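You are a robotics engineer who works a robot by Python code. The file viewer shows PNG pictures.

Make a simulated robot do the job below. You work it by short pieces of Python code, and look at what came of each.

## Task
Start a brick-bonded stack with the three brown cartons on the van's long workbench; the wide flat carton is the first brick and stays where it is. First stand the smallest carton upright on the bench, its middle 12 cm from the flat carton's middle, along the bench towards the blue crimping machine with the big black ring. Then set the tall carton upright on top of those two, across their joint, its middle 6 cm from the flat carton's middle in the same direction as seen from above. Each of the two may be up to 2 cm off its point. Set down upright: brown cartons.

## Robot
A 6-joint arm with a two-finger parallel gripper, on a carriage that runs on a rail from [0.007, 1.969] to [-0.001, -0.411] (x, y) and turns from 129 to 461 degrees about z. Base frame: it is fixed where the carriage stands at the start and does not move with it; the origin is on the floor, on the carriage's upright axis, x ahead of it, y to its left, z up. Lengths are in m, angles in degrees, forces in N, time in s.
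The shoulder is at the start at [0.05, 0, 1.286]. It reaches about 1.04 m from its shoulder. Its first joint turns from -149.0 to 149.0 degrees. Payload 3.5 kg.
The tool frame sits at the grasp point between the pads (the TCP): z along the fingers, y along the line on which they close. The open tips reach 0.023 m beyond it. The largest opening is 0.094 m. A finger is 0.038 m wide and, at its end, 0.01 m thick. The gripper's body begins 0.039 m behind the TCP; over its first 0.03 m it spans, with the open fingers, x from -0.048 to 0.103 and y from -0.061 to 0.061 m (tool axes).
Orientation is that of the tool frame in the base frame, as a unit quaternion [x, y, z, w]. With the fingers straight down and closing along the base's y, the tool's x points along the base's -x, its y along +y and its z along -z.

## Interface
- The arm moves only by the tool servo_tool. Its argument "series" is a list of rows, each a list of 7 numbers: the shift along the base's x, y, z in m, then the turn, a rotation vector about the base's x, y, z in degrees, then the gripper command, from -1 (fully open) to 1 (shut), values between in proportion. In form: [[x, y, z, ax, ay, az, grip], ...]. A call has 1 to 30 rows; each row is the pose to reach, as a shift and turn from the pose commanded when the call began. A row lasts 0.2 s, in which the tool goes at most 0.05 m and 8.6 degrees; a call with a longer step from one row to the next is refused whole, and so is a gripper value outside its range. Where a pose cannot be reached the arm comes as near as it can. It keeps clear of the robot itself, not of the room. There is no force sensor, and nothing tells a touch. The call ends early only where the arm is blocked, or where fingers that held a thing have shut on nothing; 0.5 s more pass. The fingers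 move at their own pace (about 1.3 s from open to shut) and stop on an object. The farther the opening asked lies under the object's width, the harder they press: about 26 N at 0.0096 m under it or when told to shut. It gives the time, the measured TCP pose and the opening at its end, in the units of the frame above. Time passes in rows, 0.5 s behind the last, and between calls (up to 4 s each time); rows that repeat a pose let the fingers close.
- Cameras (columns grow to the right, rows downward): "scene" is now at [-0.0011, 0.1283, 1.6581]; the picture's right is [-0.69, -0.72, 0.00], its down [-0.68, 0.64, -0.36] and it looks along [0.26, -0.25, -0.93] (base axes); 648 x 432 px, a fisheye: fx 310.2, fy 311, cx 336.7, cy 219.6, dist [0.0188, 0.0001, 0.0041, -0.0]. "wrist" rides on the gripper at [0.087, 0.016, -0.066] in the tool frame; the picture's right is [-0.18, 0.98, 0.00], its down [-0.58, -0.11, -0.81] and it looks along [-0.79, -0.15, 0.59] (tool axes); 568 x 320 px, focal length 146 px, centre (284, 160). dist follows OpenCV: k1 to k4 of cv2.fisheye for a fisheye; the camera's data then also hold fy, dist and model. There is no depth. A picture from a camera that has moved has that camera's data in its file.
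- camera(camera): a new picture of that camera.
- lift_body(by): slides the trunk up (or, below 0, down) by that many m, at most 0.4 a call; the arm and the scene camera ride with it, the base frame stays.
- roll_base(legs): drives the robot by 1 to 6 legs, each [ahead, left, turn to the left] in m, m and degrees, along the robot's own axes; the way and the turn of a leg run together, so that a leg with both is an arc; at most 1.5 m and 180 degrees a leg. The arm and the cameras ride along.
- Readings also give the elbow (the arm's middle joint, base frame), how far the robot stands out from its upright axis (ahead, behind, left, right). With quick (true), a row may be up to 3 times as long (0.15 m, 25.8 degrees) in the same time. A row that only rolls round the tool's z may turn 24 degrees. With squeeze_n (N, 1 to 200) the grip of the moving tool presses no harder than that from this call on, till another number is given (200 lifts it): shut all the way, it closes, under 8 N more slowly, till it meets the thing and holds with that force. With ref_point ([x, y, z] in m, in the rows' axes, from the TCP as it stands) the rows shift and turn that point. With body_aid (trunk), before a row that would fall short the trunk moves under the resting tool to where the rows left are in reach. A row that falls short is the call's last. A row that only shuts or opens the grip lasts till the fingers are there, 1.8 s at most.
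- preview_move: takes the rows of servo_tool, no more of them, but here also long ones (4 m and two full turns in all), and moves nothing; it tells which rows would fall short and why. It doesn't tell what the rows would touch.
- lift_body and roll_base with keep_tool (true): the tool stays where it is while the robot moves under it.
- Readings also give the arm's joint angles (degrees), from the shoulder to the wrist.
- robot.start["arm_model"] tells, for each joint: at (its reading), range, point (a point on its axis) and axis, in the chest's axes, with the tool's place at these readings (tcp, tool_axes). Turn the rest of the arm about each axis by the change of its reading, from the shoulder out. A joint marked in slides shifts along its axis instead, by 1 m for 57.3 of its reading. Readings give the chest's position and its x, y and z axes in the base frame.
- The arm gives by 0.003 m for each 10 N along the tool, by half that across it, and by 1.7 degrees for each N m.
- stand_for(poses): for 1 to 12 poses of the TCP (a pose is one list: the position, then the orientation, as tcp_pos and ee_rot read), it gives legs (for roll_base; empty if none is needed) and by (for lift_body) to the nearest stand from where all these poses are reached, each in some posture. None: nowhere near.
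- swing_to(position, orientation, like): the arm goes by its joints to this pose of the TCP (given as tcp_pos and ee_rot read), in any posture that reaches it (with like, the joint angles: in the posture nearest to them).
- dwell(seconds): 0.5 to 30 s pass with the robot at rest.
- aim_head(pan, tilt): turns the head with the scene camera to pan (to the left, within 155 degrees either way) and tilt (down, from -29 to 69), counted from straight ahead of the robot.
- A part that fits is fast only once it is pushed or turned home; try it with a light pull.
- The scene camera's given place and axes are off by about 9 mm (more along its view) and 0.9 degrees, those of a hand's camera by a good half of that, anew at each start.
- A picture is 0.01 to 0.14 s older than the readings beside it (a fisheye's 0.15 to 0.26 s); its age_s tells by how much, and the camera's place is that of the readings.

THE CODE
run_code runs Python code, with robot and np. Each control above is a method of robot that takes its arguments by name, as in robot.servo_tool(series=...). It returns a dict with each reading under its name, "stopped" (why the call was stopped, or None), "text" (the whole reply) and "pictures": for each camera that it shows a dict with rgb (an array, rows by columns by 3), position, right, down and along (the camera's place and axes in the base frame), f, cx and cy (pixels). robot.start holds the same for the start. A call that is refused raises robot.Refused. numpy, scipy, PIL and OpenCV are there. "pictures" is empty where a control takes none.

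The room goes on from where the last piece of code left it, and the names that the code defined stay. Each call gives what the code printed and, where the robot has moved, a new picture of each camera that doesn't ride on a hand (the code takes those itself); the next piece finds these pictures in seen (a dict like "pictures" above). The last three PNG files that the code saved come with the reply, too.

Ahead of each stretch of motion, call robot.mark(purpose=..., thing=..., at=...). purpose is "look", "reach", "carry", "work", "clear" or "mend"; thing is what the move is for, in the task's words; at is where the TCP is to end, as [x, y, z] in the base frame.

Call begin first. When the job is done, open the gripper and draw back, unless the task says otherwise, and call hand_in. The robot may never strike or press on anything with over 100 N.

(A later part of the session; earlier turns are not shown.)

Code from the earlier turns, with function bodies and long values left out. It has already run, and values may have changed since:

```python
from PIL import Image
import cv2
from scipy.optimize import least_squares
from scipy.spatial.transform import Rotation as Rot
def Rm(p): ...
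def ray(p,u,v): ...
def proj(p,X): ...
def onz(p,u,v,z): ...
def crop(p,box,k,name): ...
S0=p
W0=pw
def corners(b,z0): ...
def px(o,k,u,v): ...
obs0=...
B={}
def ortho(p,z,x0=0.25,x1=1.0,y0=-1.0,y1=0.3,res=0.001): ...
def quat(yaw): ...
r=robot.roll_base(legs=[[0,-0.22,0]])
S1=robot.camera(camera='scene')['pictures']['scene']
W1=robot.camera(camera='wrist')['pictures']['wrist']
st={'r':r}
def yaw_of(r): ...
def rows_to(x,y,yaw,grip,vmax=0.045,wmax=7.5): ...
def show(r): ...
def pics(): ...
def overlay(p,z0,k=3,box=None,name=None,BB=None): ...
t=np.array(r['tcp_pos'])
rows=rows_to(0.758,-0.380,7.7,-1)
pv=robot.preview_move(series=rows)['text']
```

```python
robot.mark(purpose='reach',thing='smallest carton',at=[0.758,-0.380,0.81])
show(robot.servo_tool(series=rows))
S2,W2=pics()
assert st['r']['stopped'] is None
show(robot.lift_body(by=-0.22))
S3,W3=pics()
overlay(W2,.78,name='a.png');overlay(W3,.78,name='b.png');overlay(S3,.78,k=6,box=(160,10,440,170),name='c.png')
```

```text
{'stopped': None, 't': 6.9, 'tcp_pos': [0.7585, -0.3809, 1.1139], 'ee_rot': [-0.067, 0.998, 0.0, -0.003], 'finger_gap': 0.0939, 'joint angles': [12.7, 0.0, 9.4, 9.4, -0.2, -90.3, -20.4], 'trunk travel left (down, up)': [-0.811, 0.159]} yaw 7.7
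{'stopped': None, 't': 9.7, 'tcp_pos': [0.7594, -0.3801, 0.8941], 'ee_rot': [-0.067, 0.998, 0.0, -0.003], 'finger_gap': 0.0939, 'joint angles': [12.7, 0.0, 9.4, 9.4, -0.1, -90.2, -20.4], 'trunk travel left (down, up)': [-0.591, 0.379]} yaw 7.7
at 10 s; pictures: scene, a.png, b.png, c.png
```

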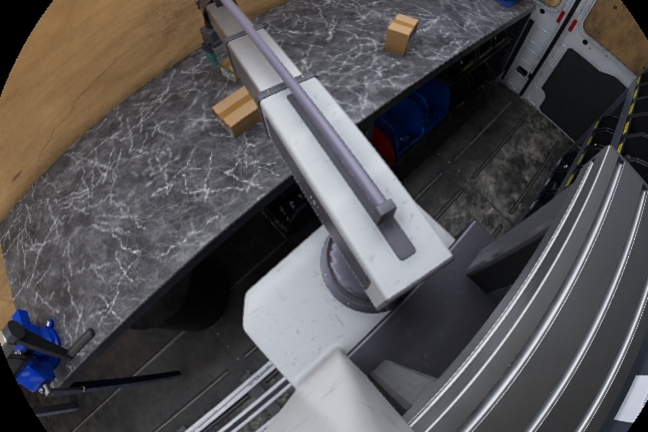

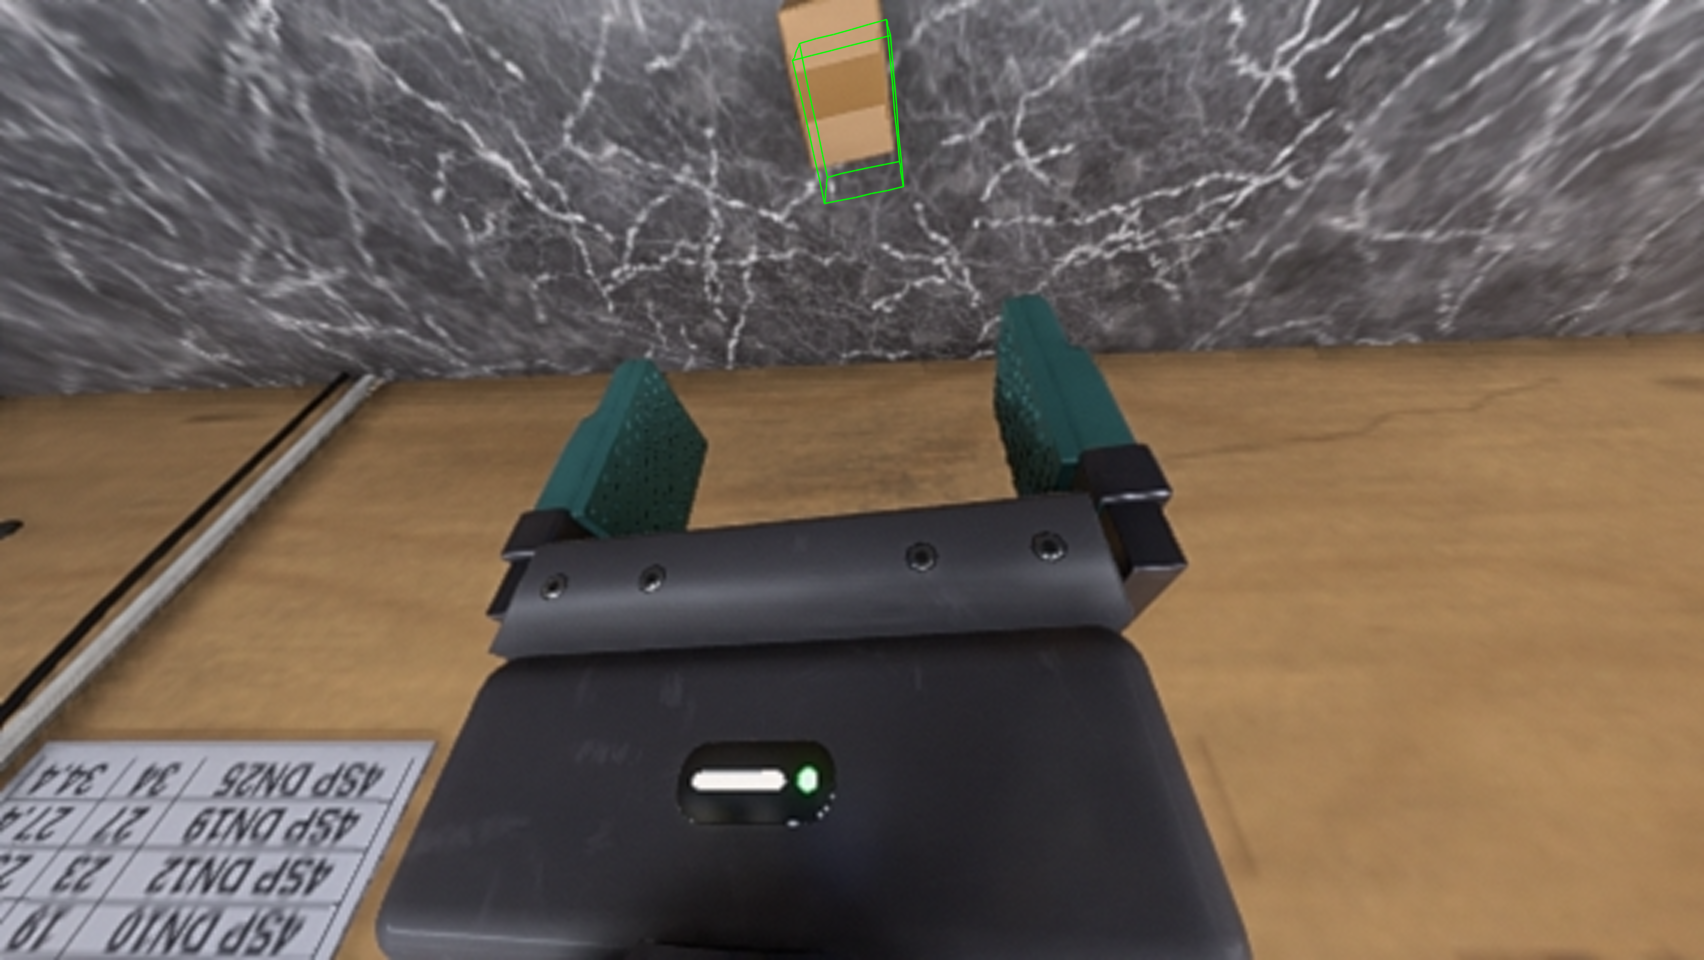

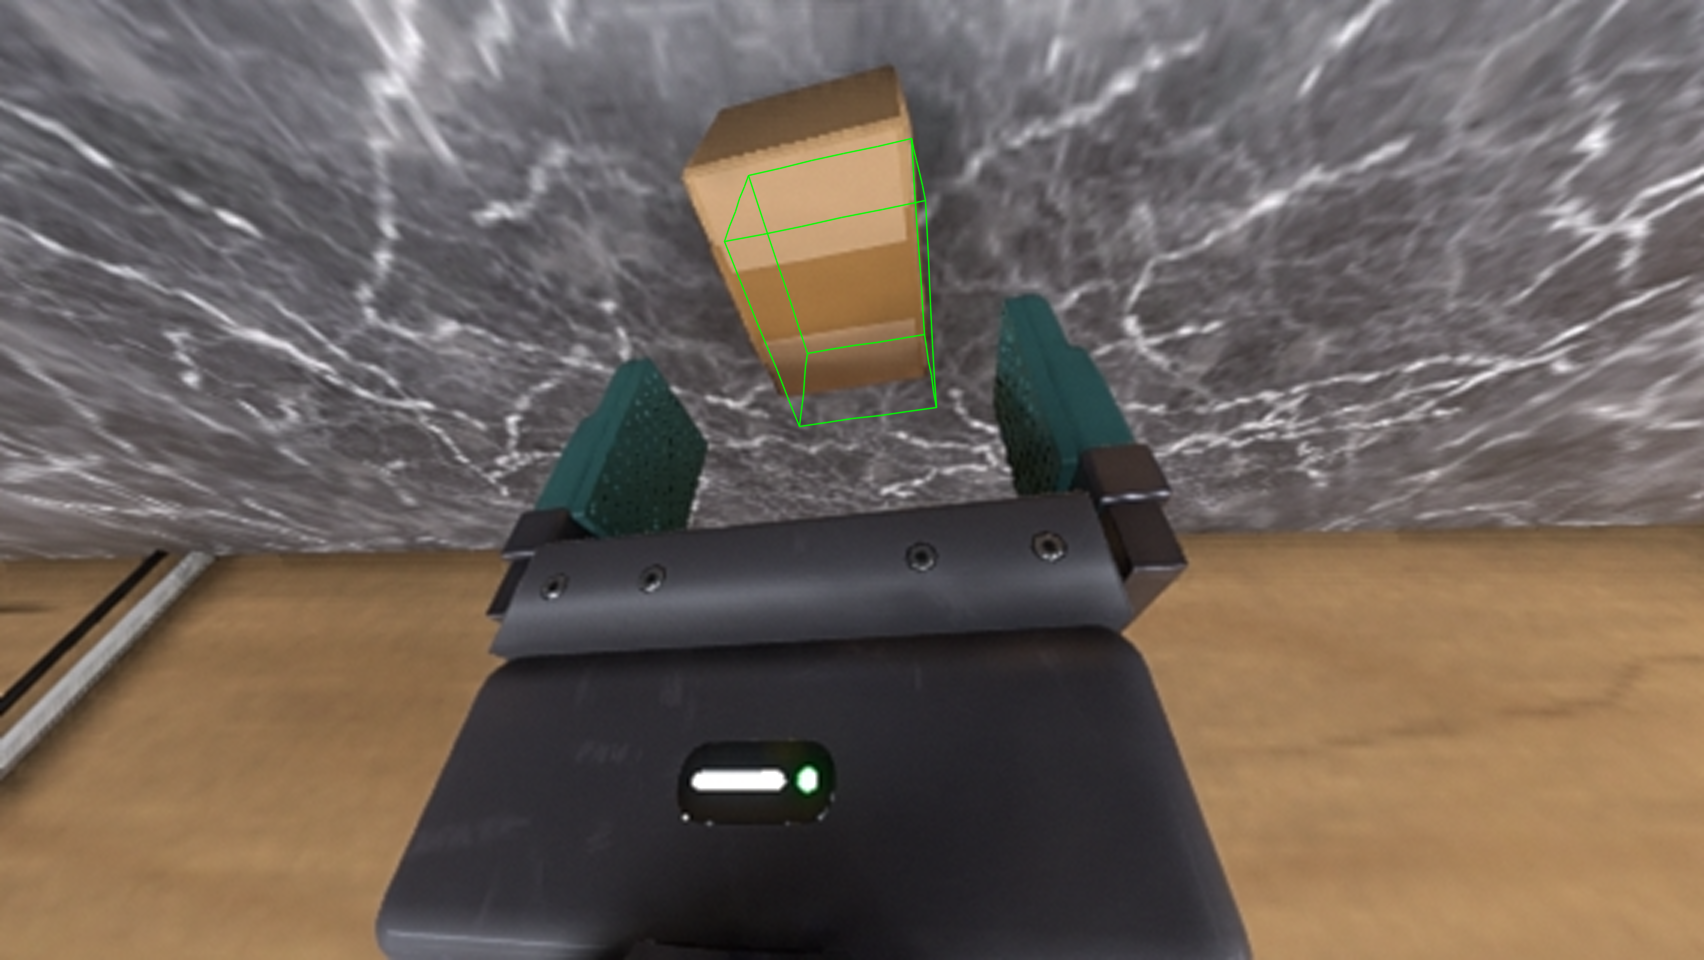

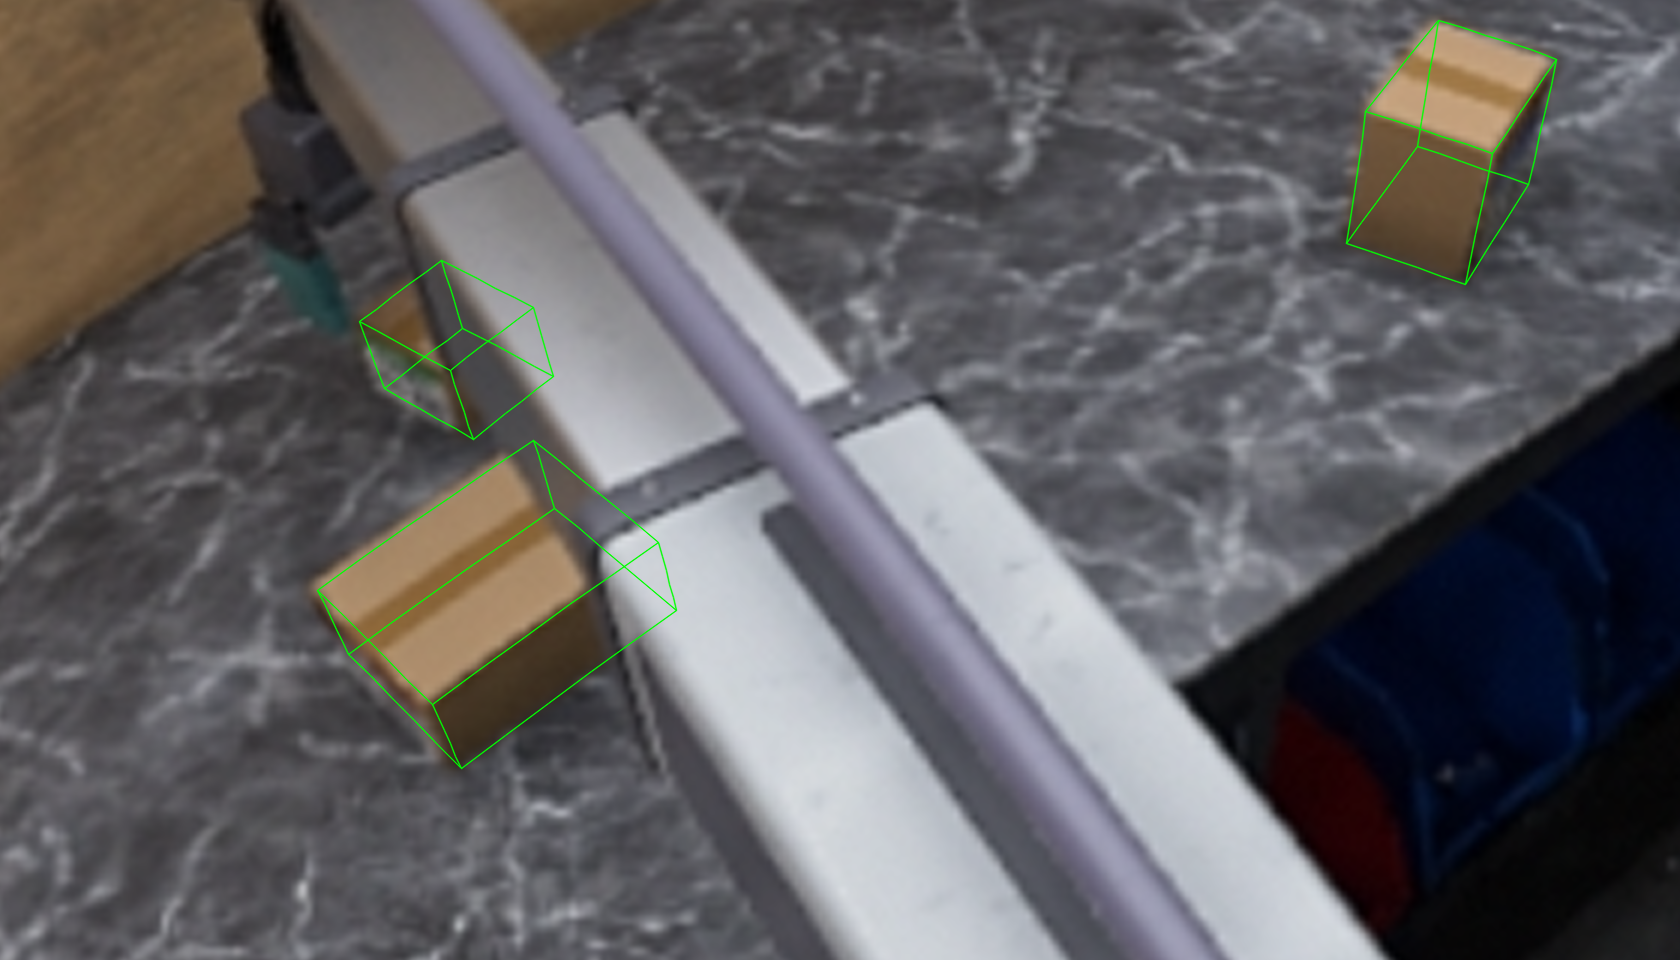

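```python
gm=np.ones((320,568),np.uint8)
cv2.fillPoly(gm,[(np.array([(630,345),(665,350),(720,440),(705,520),(1000,485),(980,400),(995,285),(1050,280),(1100,345),(1185,450),(1200,570),(1150,640),(1270,960),(360,960),(470,660),(490,510),(570,410)])/3).astype(np.int32)],0)
def benchmask(p,z0,BB):
    h,w=p['rgb'].shape[:2]
    m=gm.copy() if p.get('model')!='fisheye' else np.ones((h,w),np.uint8)
    for b in BB.values():
        C=np.array(list(corners(b+np.array([0,0,0,.04,.04,.01]),z0).values()))
        if ((C-p['position'])@p['along']).min()<0.01: continue
        cv2.fillConvexPoly(m,cv2.convexHull(np.clip(proj(p,C),-5000,5000).astype(np.int32)),0)
    return m
def cal(p,x,e=None):
    o=x[1:7] if p.get('model')=='fisheye' else x[7:13]
    M=Rm(p); q=dict(p); q['position']=p['position']+M@o[:3]; M=M@Rot.from_rotvec(o[3:]).as_matrix()
    if e is not None: q['position']=q['position']+e[:3]; M=Rot.from_rotvec(e[3:]).as_matrix()@M
    q['right'],q['down'],q['along']=M.T; return q
RES=0.0015
def orthog(p,z,BB):
    g=cv2.cvtColor(ortho(p,z,0.36,0.98,-1.3,0.3,RES),cv2.COLOR_RGB2GRAY).astype(np.float32)
    q=dict(p); q['rgb']=np.dstack([benchmask(p,z,BB)*255]*3); m=ortho(q,z,0.36,0.98,-1.3,0.3,RES)[...,0]>250
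    return cv2.GaussianBlur(g,(0,0),1.5)-cv2.GaussianBlur(g,(0,0),8),m
def match(views,x,BB,sr=16):
    z=x[0]; Q={n:cal(p,x) for n,p in views.items()}; O={n:orthog(q,z,BB) for n,q in Q.items()}; out=[]; N=list(views); h=20
    for i,a in enumerate(N):
        for b in N[i+1:]:
            (ga,ma),(gb,mb)=O[a],O[b]; L=[]
            for rr in range(h+sr,ga.shape[0]-h-sr,28):
                for cc in range(h+sr,ga.shape[1]-h-sr,28):
                    if not(ma[rr-h:rr+h+1,cc-h:cc+h+1].all() and mb[rr-h:rr+h+1,cc-h:cc+h+1].all()): continue
                    R=cv2.matchTemplate(gb[rr-h-sr:rr+h+sr+1,cc-h-sr:cc+h+sr+1],ga[rr-h:rr+h+1,cc-h:cc+h+1],cv2.TM_CCOEFF_NORMED)
                    _,mx,_,(u,v)=cv2.minMaxLoc(R)
                    if mx<0.78 or u in(0,2*sr) or v in(0,2*sr): continue
                    du=.5*(R[v,u-1]-R[v,u+1])/(R[v,u-1]-2*mx+R[v,u+1]); dv=.5*(R[v-1,u]-R[v+1,u])/(R[v-1,u]-2*mx+R[v+1,u])
                    Pa=[.98-rr*RES,.3-cc*RES,z]; Pb=[.98-(rr+v+dv-sr)*RES,.3-(cc+u+du-sr)*RES,z]
                    L.append(np.r_[(Pa-Q[a]['position'])@Rm(Q[a]),(Pb-Q[b]['position'])@Rm(Q[b])])
            if len(L)>2: out.append((a,b,np.array(L)))
    return out
def solve(views,Ms,x):
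    N=list(views)
    def f(v):
        x=v[:13]; E=v[13:].reshape(-1,6); Q={n:cal(views[n],x,E[i]) for i,n in enumerate(N)}; res=[]
        for a,b,L in Ms:
            P=[]
            for n,D in((a,L[:,:3]),(b,L[:,3:])):
                d=D@Rm(Q[n]).T; P.append(Q[n]['position']+d*((x[0]-Q[n]['position'][2])/d[:,2:3]))
            res.append(((P[0]-P[1])[:,:2]/0.0012).ravel())
        res+= [x[1:4]/.006,x[4:7]/np.radians(.6),x[7:10]/.003,x[10:13]/np.radians(.35),(E[:,:3]/.0006).ravel(),(E[:,3:]/np.radians(.1)).ravel()]
        return np.concatenate(res)
    r=least_squares(f,np.r_[x,np.zeros(6*len(N))],loss='soft_l1',f_scale=2,x_scale=0.001)
    sd=np.sqrt(np.diag(np.linalg.inv(r.jac.T@r.jac)))
    print('z0',r.x[0].round(4),'+-',sd[0].round(4),'scene',r.x[1:4].round(4),np.degrees(r.x[4:7]).round(2),'wrist',r.x[7:10].round(4),np.degrees(r.x[10:13]).round(2),'rms',np.sqrt(np.mean(r.fun**2)).round(2))
    return r.x[:13],{n:cal(views[n],r.x[:13],r.x[13+6*i:19+6*i]) for i,n in enumerate(N)}
views=dict(S0=S0,S1=S1,S3=S3,W0=W0,W1=W1,W2=W2,W3=W3)
X=np.r_[.78,np.zeros(12)]
for it in range(2):
    Ms=match(views,X,B,sr=16 if it==0 else 6); print([(a,b,len(L)) for a,b,L in Ms]); X,Q=solve(views,Ms,X)
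obs={n:[('S0',k,v) for k,v in obs0[n].items()] for n in obs0}
obs['small']+=[('W3',k,px((0,0),3,*v)) for k,v in {(-1,-1,1):(683,172),(-1,1,1):(908,117),(-1,-1,0):(720,110),(-1,1,0):(894,65),(1,-1,1):(781,398),(1,1,1):(927,375)}.items()]
obs['small']+=[('W2',k,px((0,0),3,*v)) for k,v in {(-1,-1,1):(778,11),(1,-1,1):(813,169),(1,1,1):(895,150)}.items()]
def fit(n,z0=None):
    z0=X[0] if z0 is None else z0
    def f(b):
        C=corners(b,z0); return np.concatenate([proj(Q[v],C[k])[0]-uv for v,k,uv in obs[n]])
    r=least_squares(f,B[n]); B[n]=r.x; print(n,r.x.round(4),np.abs(r.fun).max().round(2))
for n in obs: fit(n)
overlay(Q['W3'],X[0],name='a.png');overlay(Q['W1'],X[0],name='b.png')
```

```text
[('S0', 'S1', 358), ('S0', 'S3', 256), ('S0', 'W0', 105), ('S0', 'W1', 88), ('S0', 'W2', 63), ('S0', 'W3', 33), ('S1', 'S3', 259), ('S1', 'W0', 106), ('S1', 'W1', 80), ('S1', 'W2', 60), ('S1', 'W3', 36), ('S3', 'W0', 88), ('S3', 'W1', 60), ('S3', 'W2', 26), ('S3', 'W3', 17), ('W0', 'W1', 78), ('W0', 'W2', 7), ('W1', 'W2', 4), ('W2', 'W3', 42)]
z0 0.7897 +- 0.0031 scene [ 0.0049 -0.0016  0.0209] [ 0.35  0.45 -0.09] wrist [ 0.0024  0.0016 -0.0017] [-0.29 -0.08 -0.07] rms 0.48
[('S0', 'S1', 366), ('S0', 'S3', 233), ('S0', 'W0', 108), ('S0', 'W1', 78), ('S0', 'W2', 121), ('S0', 'W3', 43), ('S1', 'S3', 245), ('S1', 'W0', 107), ('S1', 'W1', 78), ('S1', 'W2', 131), ('S1', 'W3', 44), ('S3', 'W0', 91), ('S3', 'W1', 70), ('S3', 'W2', 86), ('S3', 'W3', 33), ('W0', 'W1', 78), ('W0', 'W2', 7), ('W1', 'W2', 5), ('W2', 'W3', 42)]
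z0 0.7897 +- 0.0031 scene [ 0.0047 -0.0017  0.0202] [ 0.34  0.47 -0.08] wrist [ 0.0024  0.0015 -0.0018] [-0.3  -0.09 -0.06] rms 0.44
small [ 0.7418 -0.3863  8.0225  0.0741  0.0542  0.0486] 0.51
flat [ 0.5767 -0.3035  0.5235  0.0986  0.1226  0.046 ] 0.21
tall [ 0.4854 -0.8578 19.3991  0.0686  0.1137  0.0883] 0.29
at 10 s; pictures: a.png, b.png
```

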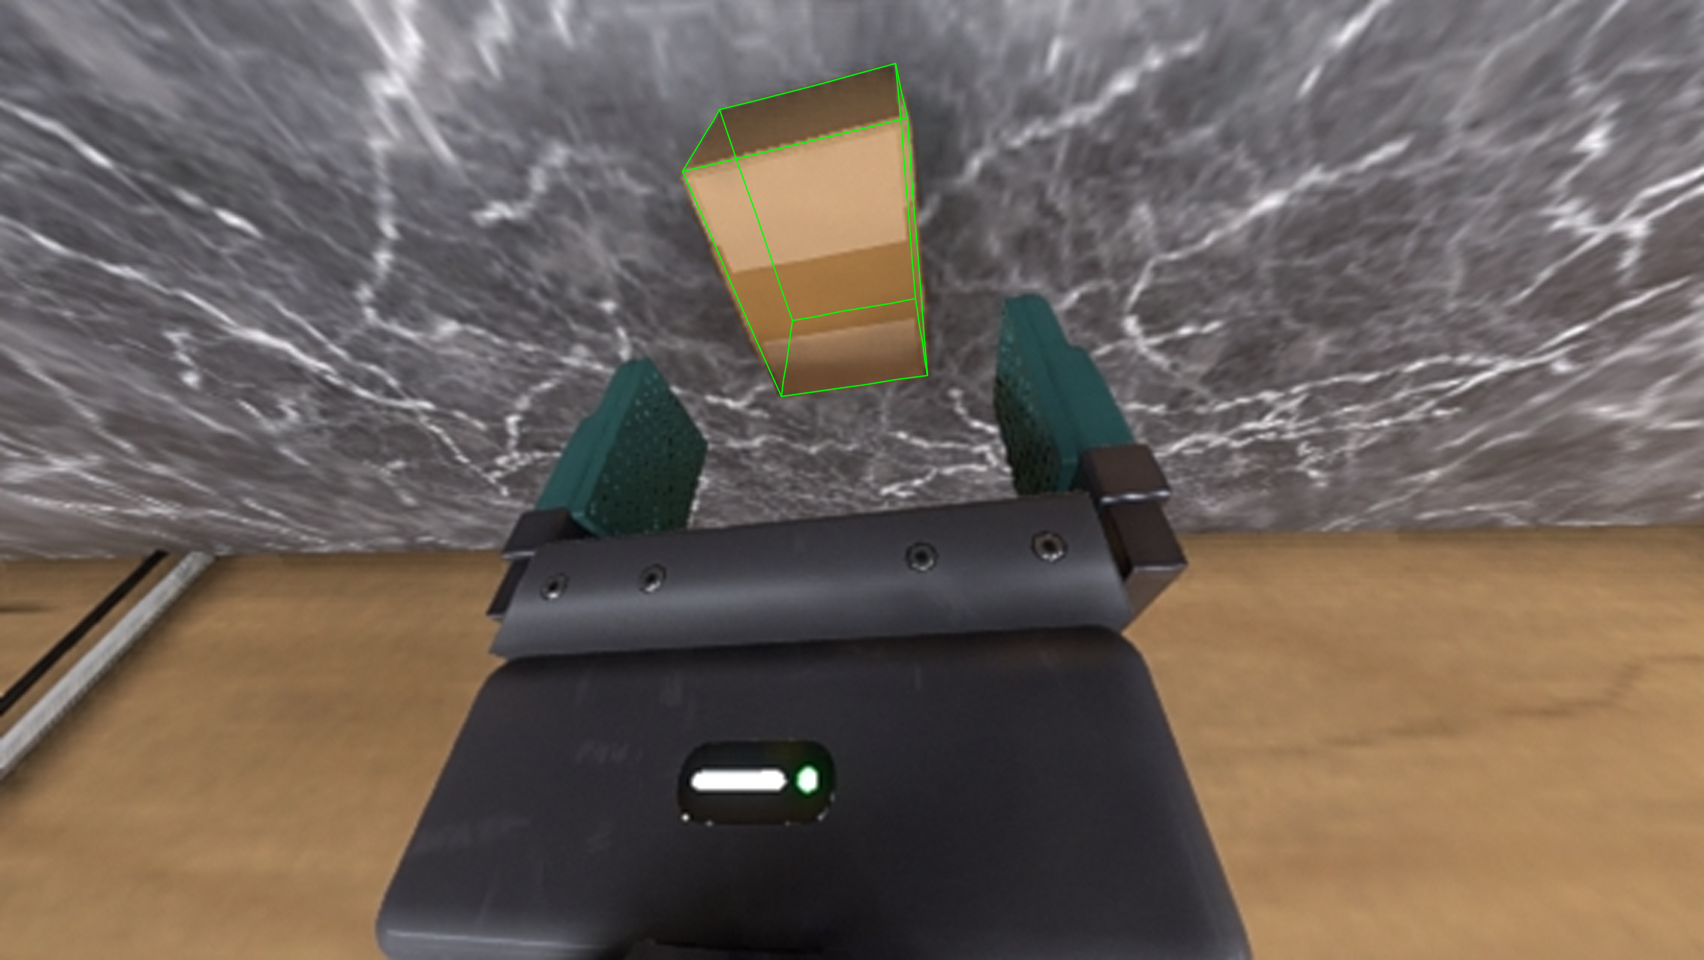

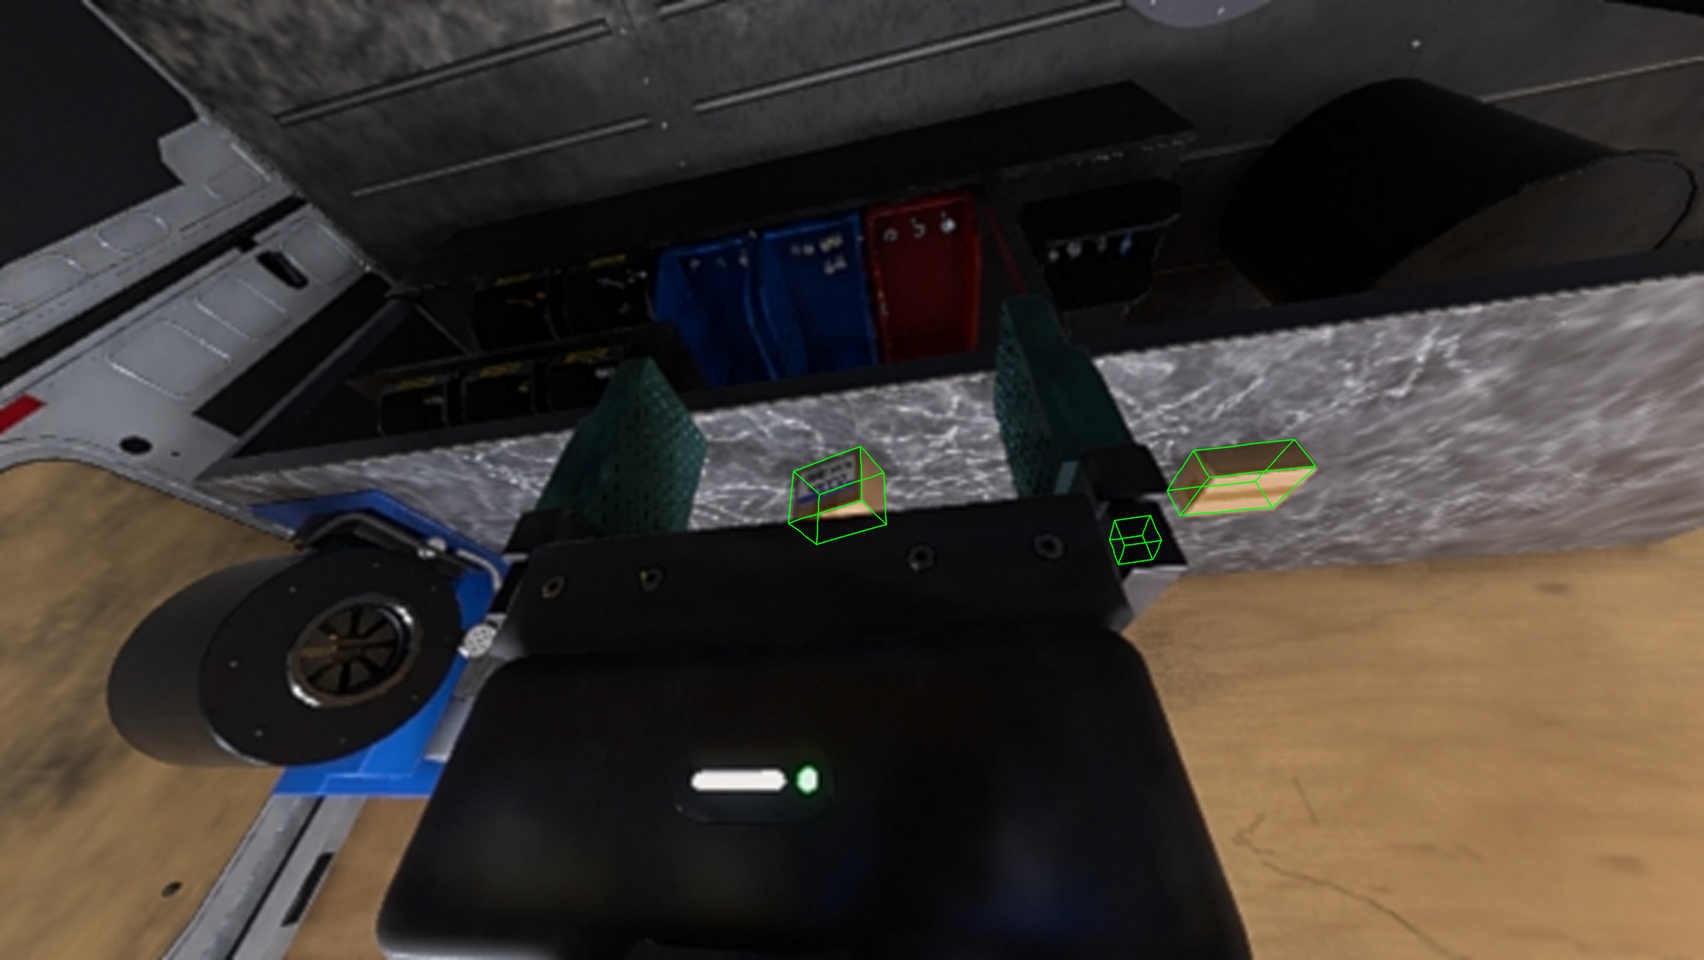

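```python
b=B['small']
robot.mark(purpose='reach',thing='smallest carton',at=[float(b[0]),float(b[1]),0.824])
show(robot.servo_tool(series=rows_to(b[0],b[1],b[2],-1)))
show(robot.lift_body(by=-0.07))
S4,W4=pics()
assert st['r']['stopped'] is None
show(robot.servo_tool(series=[[0,0,0,0,0,0,1]],squeeze_n=20))
G1=st['r']
S5,W5=pics()
overlay(cal(W4,X),X[0],k=2,name='a.png');overlay(cal(W5,X),X[0],k=2,name='b.png')
# bench direction
for v,pts,k in(('S0',[(620,874),(900,628),(1200,385),(1598,82)],3),('W0',[(1130,181),(900,216),(600,255),(300,298),(62,329)],2),('S0',[(216,630),(500,374),(800,175),(1060,40)],3),('W2',[(20,396),(420,379),(850,364),(1300,347),(1690,334)],3)):
    P=np.array([onz(Q[v],*px((0,0),k,*u),X[0]) for u in pts]); print(v,np.polyfit(P[:,1],P[:,0],1).round(4))
```

```text
{'stopped': None, 't': 10.5, 'tcp_pos': [0.7399, -0.3867, 0.8941], 'ee_rot': [-0.071, 0.997, 0.0, -0.002], 'finger_gap': 0.0939, 'joint angles': [13.5, 0.0, 8.9, 8.9, -0.1, -90.2, -21.6], 'trunk travel left (down, up)': [-0.591, 0.379]} yaw 8.1
{'stopped': None, 't': 11.9, 'tcp_pos': [0.7415, -0.3858, 0.8242], 'ee_rot': [-0.071, 0.997, 0.0, -0.002], 'finger_gap': 0.0939, 'joint angles': [13.5, 0.0, 8.9, 8.9, -0.1, -90.2, -21.7], 'trunk travel left (down, up)': [-0.521, 0.449]} yaw 8.1
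{'stopped': None, 't': 13.7, 'tcp_pos': [0.7415, -0.3857, 0.8241], 'ee_rot': [-0.071, 0.997, 0.0, -0.002], 'finger_gap': 0.0549, 'joint angles': [13.5, 0.0, 8.9, 8.9, -0.1, -90.2, -21.7], 'trunk travel left (down, up)': [-0.521, 0.449]} yaw 8.1
S0 [0.0056 0.3404]
W0 [0.0046 0.3363]
S0 [0.0012 0.9818]
W2 [0.0041 0.9866]
at 14 s; pictures: scene, a.png, b.png
```

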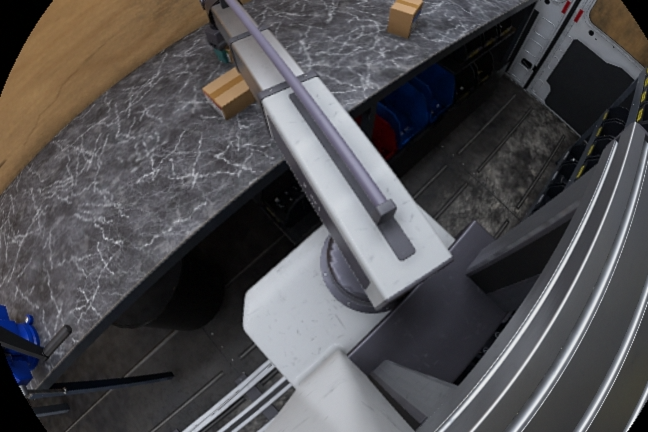

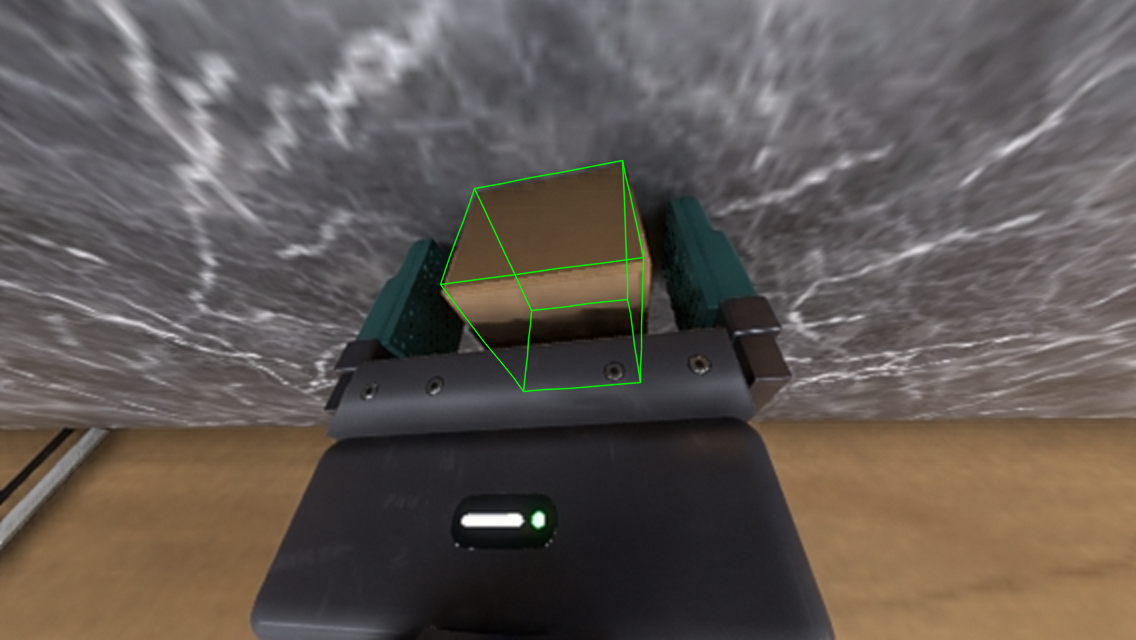

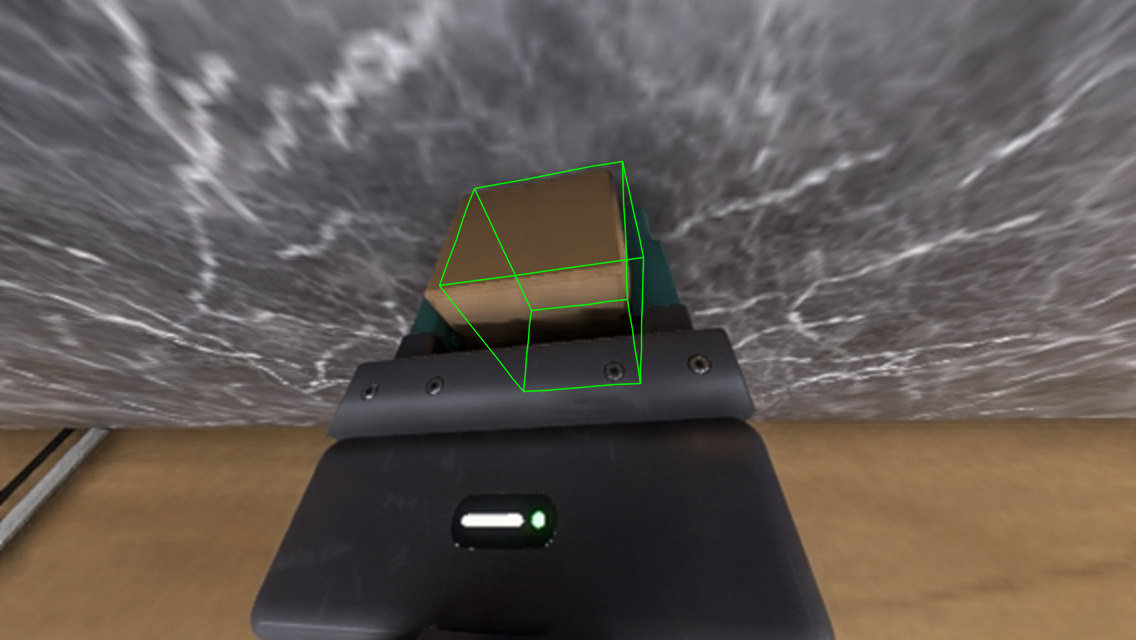

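```python
robot.mark(purpose='carry',thing='smallest carton',at=[0.576,-0.426,0.824])
rows=rows_to(0.576,-0.426,-90.2,1); print(len(rows),robot.preview_move(series=rows)['text'])
show(robot.lift_body(by=0.07))
S6,W6=pics()
assert st['r']['stopped'] is None and st['r']['finger_gap']>0.05
show(robot.servo_tool(series=rows))
S7,W7=pics()
overlay(cal(W6,X),X[0],k=2,name='a.png',BB={'f':B['flat']});overlay(cal(W7,X),X[0],k=3,name='b.png');overlay(cal(S7,X),X[0],k=6,box=(160,0,440,160),name='c.png')
```

```text
17 every row is in reach
{'stopped': None, 't': 14.9, 'tcp_pos': [0.7406, -0.3863, 0.8957], 'ee_rot': [-0.071, 0.997, 0.0, -0.002], 'finger_gap': 0.0549, 'joint angles': [13.5, 0.0, 8.9, 8.9, -0.1, -90.2, -21.7], 'trunk travel left (down, up)': [-0.591, 0.379]} yaw 8.1
{'stopped': None, 't': 19.0, 'tcp_pos': [0.5749, -0.4259, 0.894], 'ee_rot': [0.708, 0.706, 0.001, 0.002], 'finger_gap': 0.0549, 'joint angles': [21.4, 0.0, 4.7, 4.7, -0.1, -89.9, 68.7], 'trunk travel left (down, up)': [-0.591, 0.379]} yaw -90.2
at 19 s; pictures: scene, a.png, b.png, c.png
```

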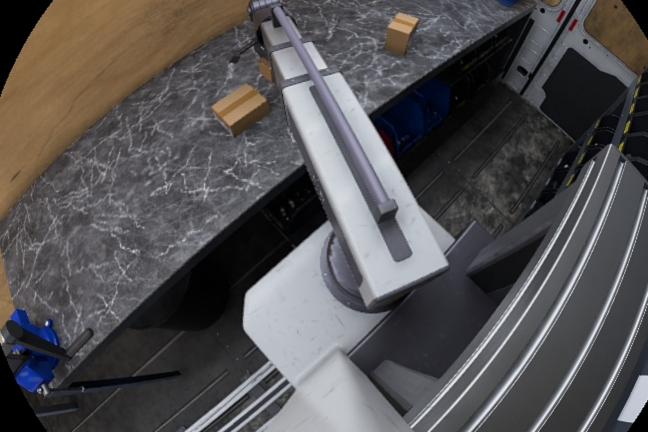

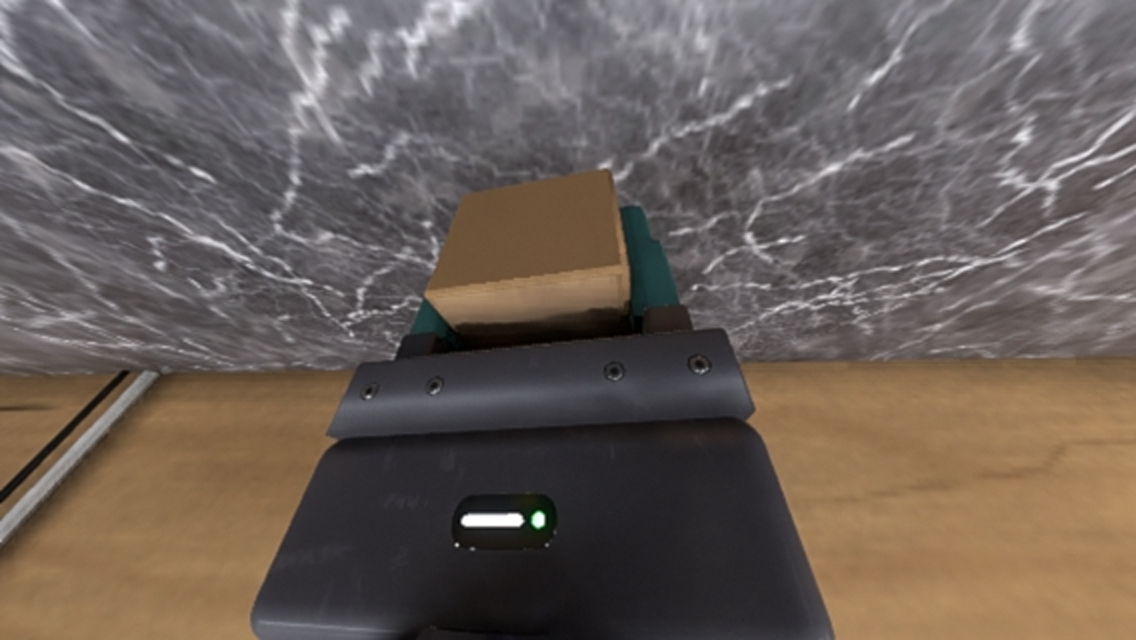

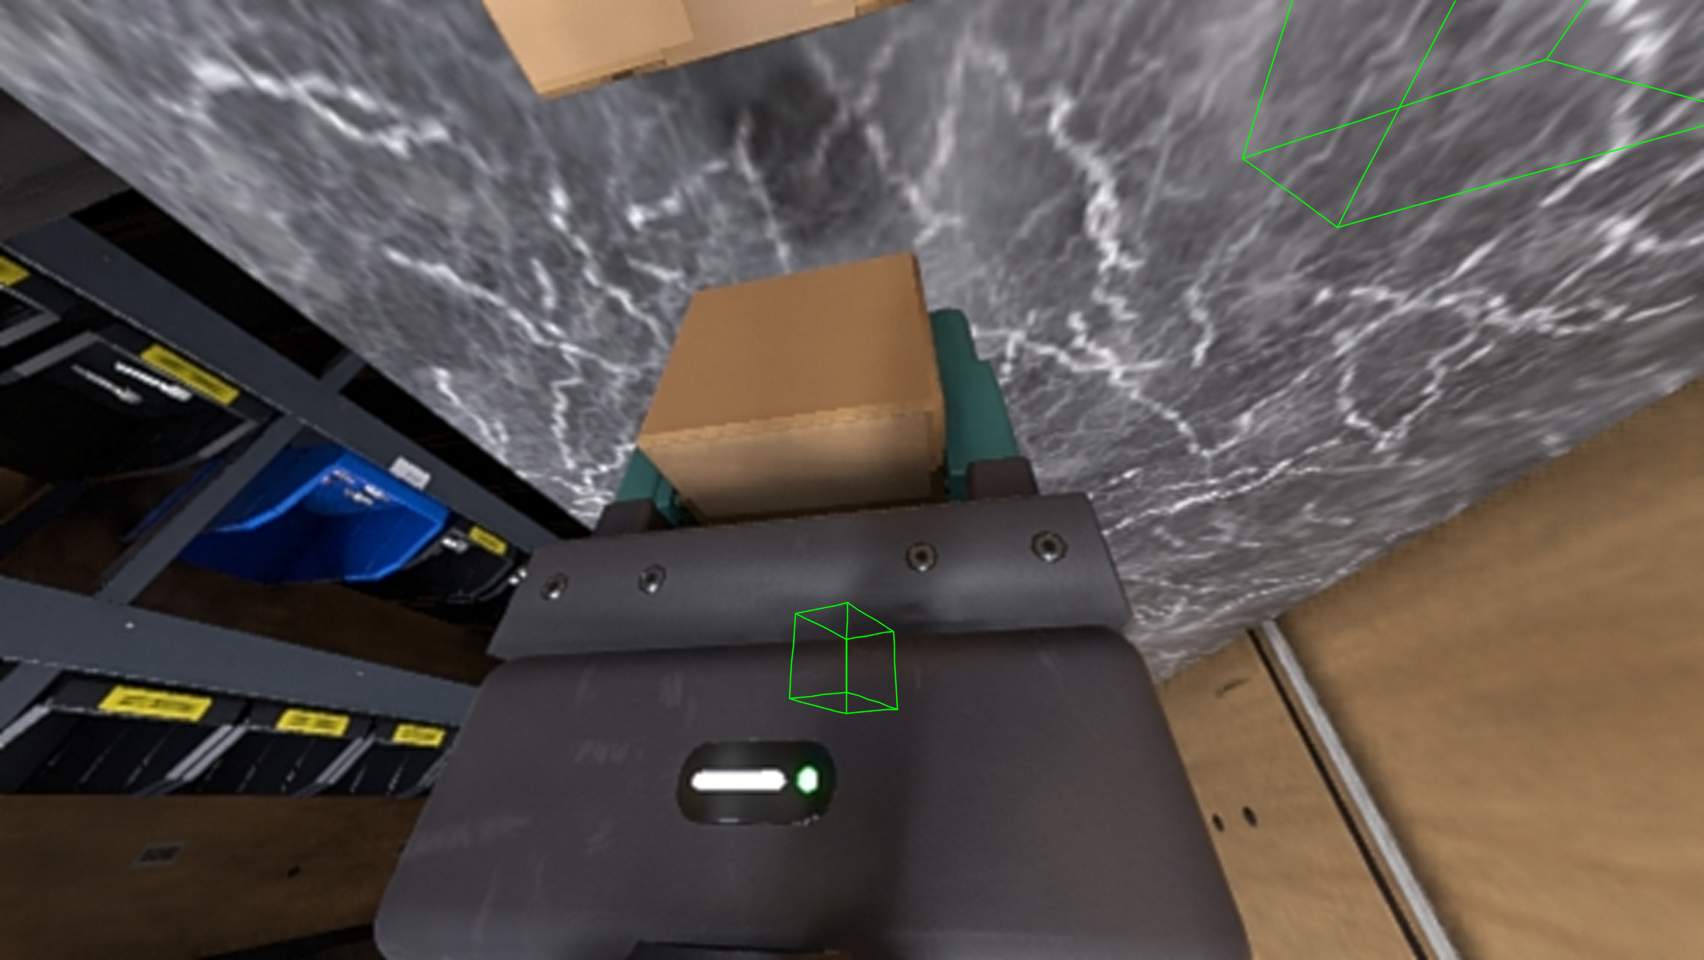

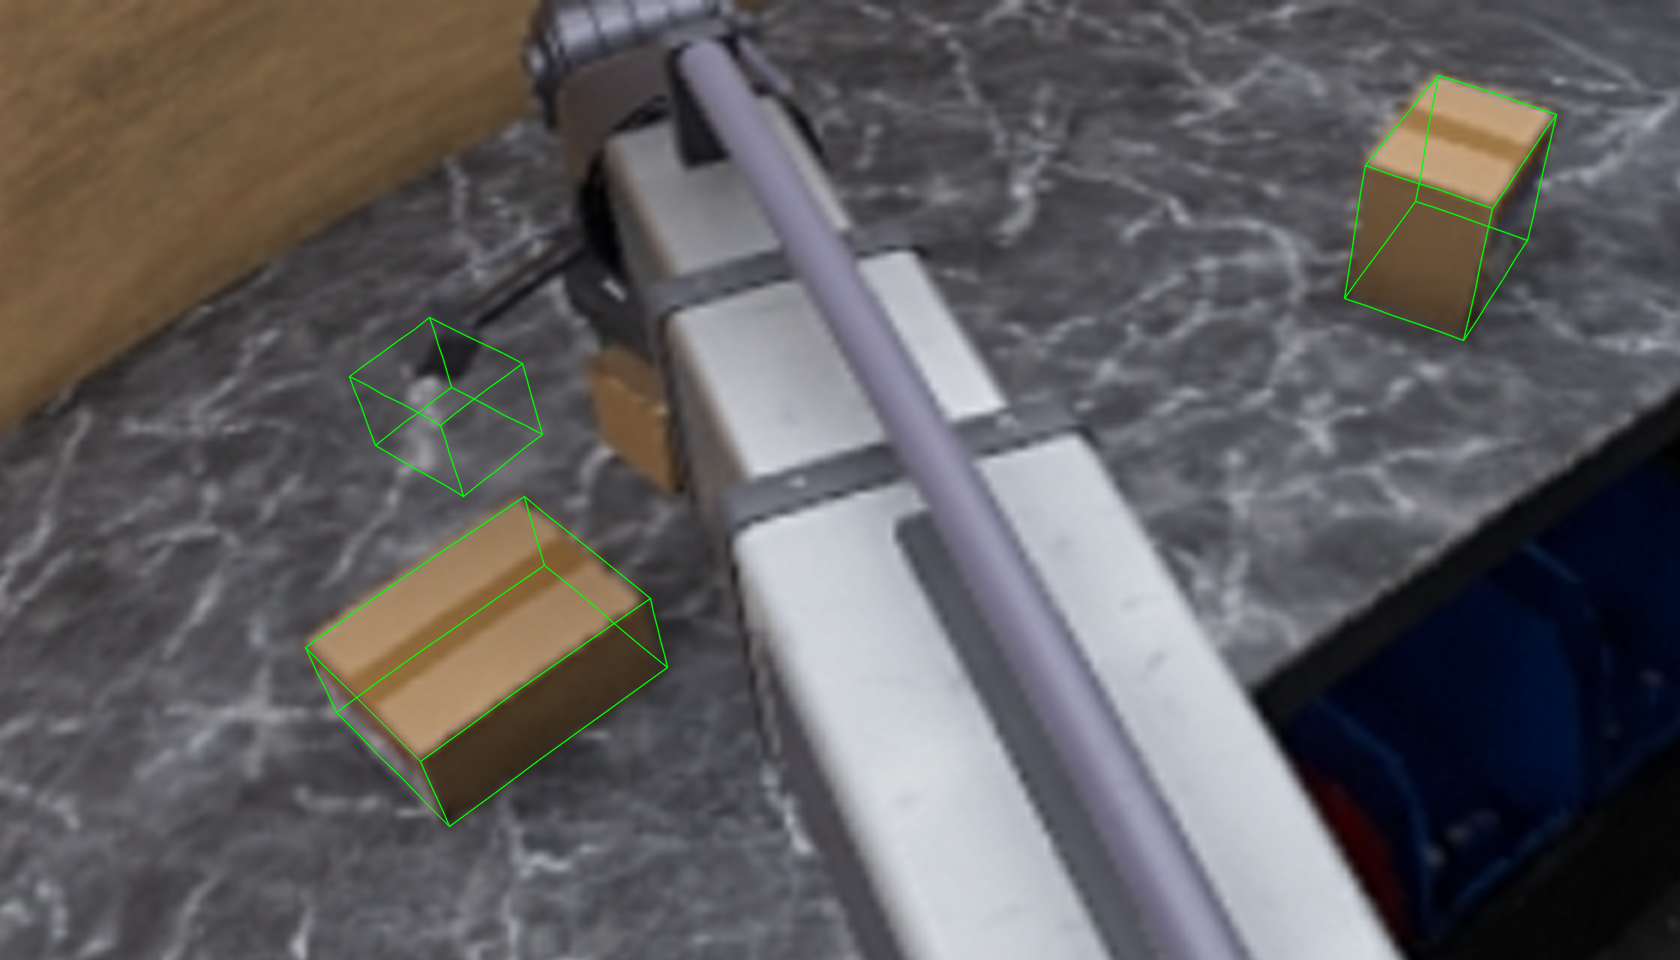

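```python
print('cam in scene',(proj(cal(S7,X),W7['position'])[0]-[160,0])*6)
gm0=gm.copy()
cv2.fillPoly(gm,[(np.array([(685,280),(925,240),(980,300),(1050,500),(590,540)])/3).astype(np.int32)],0)
cv2.fillPoly(gm,[(np.array([(460,0),(535,115),(980,0)])/3).astype(np.int32)],0)
views.update(W6=W6,W7=W7,S7=S7)
Ms=match(views,X,B,sr=8); print([(a,b,len(L)) for a,b,L in Ms if b=='W7']); X,Q=solve(views,Ms,X)
for n in obs: fit(n)
zt=X[0]+0.048
print('flat edge',[onz(Q['W7'],*px((0,0),3,*u),zt).round(4) for u in[(481,0),(541,98),(910,1),(692,40),(856,3)]])
print('held top',[onz(Q['W7'],*px((0,0),3,*u),zt+.07).round(4) for u in[(636,440),(943,398)]])
print('held bot',[onz(Q['W7'],*px((0,0),3,*u),X[0]+.07).round(4) for u in[(695,292),(915,252)]])
```

```text
cam in scene [455.85709161 346.75685508]
[('S0', 'W7', 27), ('S1', 'W7', 27), ('S3', 'W7', 10), ('W2', 'W7', 19), ('W3', 'W7', 12), ('W6', 'W7', 10)]
z0 0.7905 +- 0.0031 scene [0.0012 0.0005 0.02  ] [ 0.35  0.45 -0.15] wrist [ 0.0076  0.002  -0.0015] [-0.33 -0.01 -0.11] rms 0.44
small [ 0.7424 -0.381   8.1065  0.074   0.0541  0.0485] 0.52
flat [ 0.5774 -0.2983  0.6041  0.0985  0.1225  0.046 ] 0.21
tall [ 0.4871 -0.8523 19.476   0.0685  0.1136  0.0882] 0.29
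flat edge [array([ 0.5253, -0.3422,  0.8385]), array([ 0.5256, -0.357 ,  0.8385]), array([ 0.6056, -0.3576,  0.8385]), array([ 0.5622, -0.3547,  0.8385]), array([ 0.5955, -0.3559,  0.8385])]
held top [array([ 0.547 , -0.394 ,  0.9085]), array([ 0.6028, -0.3939,  0.9085])]
held bot [array([ 0.5479, -0.3937,  0.8605]), array([ 0.6021, -0.394 ,  0.8605])]
at 19 s; pictures: none, as the robot has not moved
```

```python
robot.mark(purpose='carry',thing='smallest carton',at=[0.575,-0.4115,0.824])
show(robot.servo_tool(series=[[0.0002,0.007,0,0,0,0,1],[0.0004,0.0145,0,0,0,0,1]]))
show(robot.lift_body(by=-0.07))
S8,W8=pics()
q=cal(W8,X)
overlay(q,X[0],k=3,name='b.png',BB={'s':np.array([.575,-.4165,-90.2,.074,.055,.048])});overlay(cal(S8,X),X[0],k=6,box=(160,0,440,160),name='c.png',BB={'f':B['flat']})
```

```text
{'stopped': None, 't': 19.8, 'tcp_pos': [0.5755, -0.4116, 0.8942], 'ee_rot': [0.708, 0.706, 0.0, 0.003], 'finger_gap': 0.0549, 'joint angles': [20.0, 0.0, 4.6, 4.6, -0.1, -89.9, 70.1], 'trunk travel left (down, up)': [-0.591, 0.379]} yaw -90.2
{'stopped': None, 't': 21.1, 'tcp_pos': [0.5755, -0.4111, 0.8236], 'ee_rot': [0.708, 0.706, 0.0, 0.001], 'finger_gap': 0.0549, 'joint angles': [20.0, 0.0, 4.6, 4.6, -0.1, -89.9, 70.1], 'trunk travel left (down, up)': [-0.521, 0.449]} yaw -90.2
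at 21 s; pictures: scene, b.png, c.png
```

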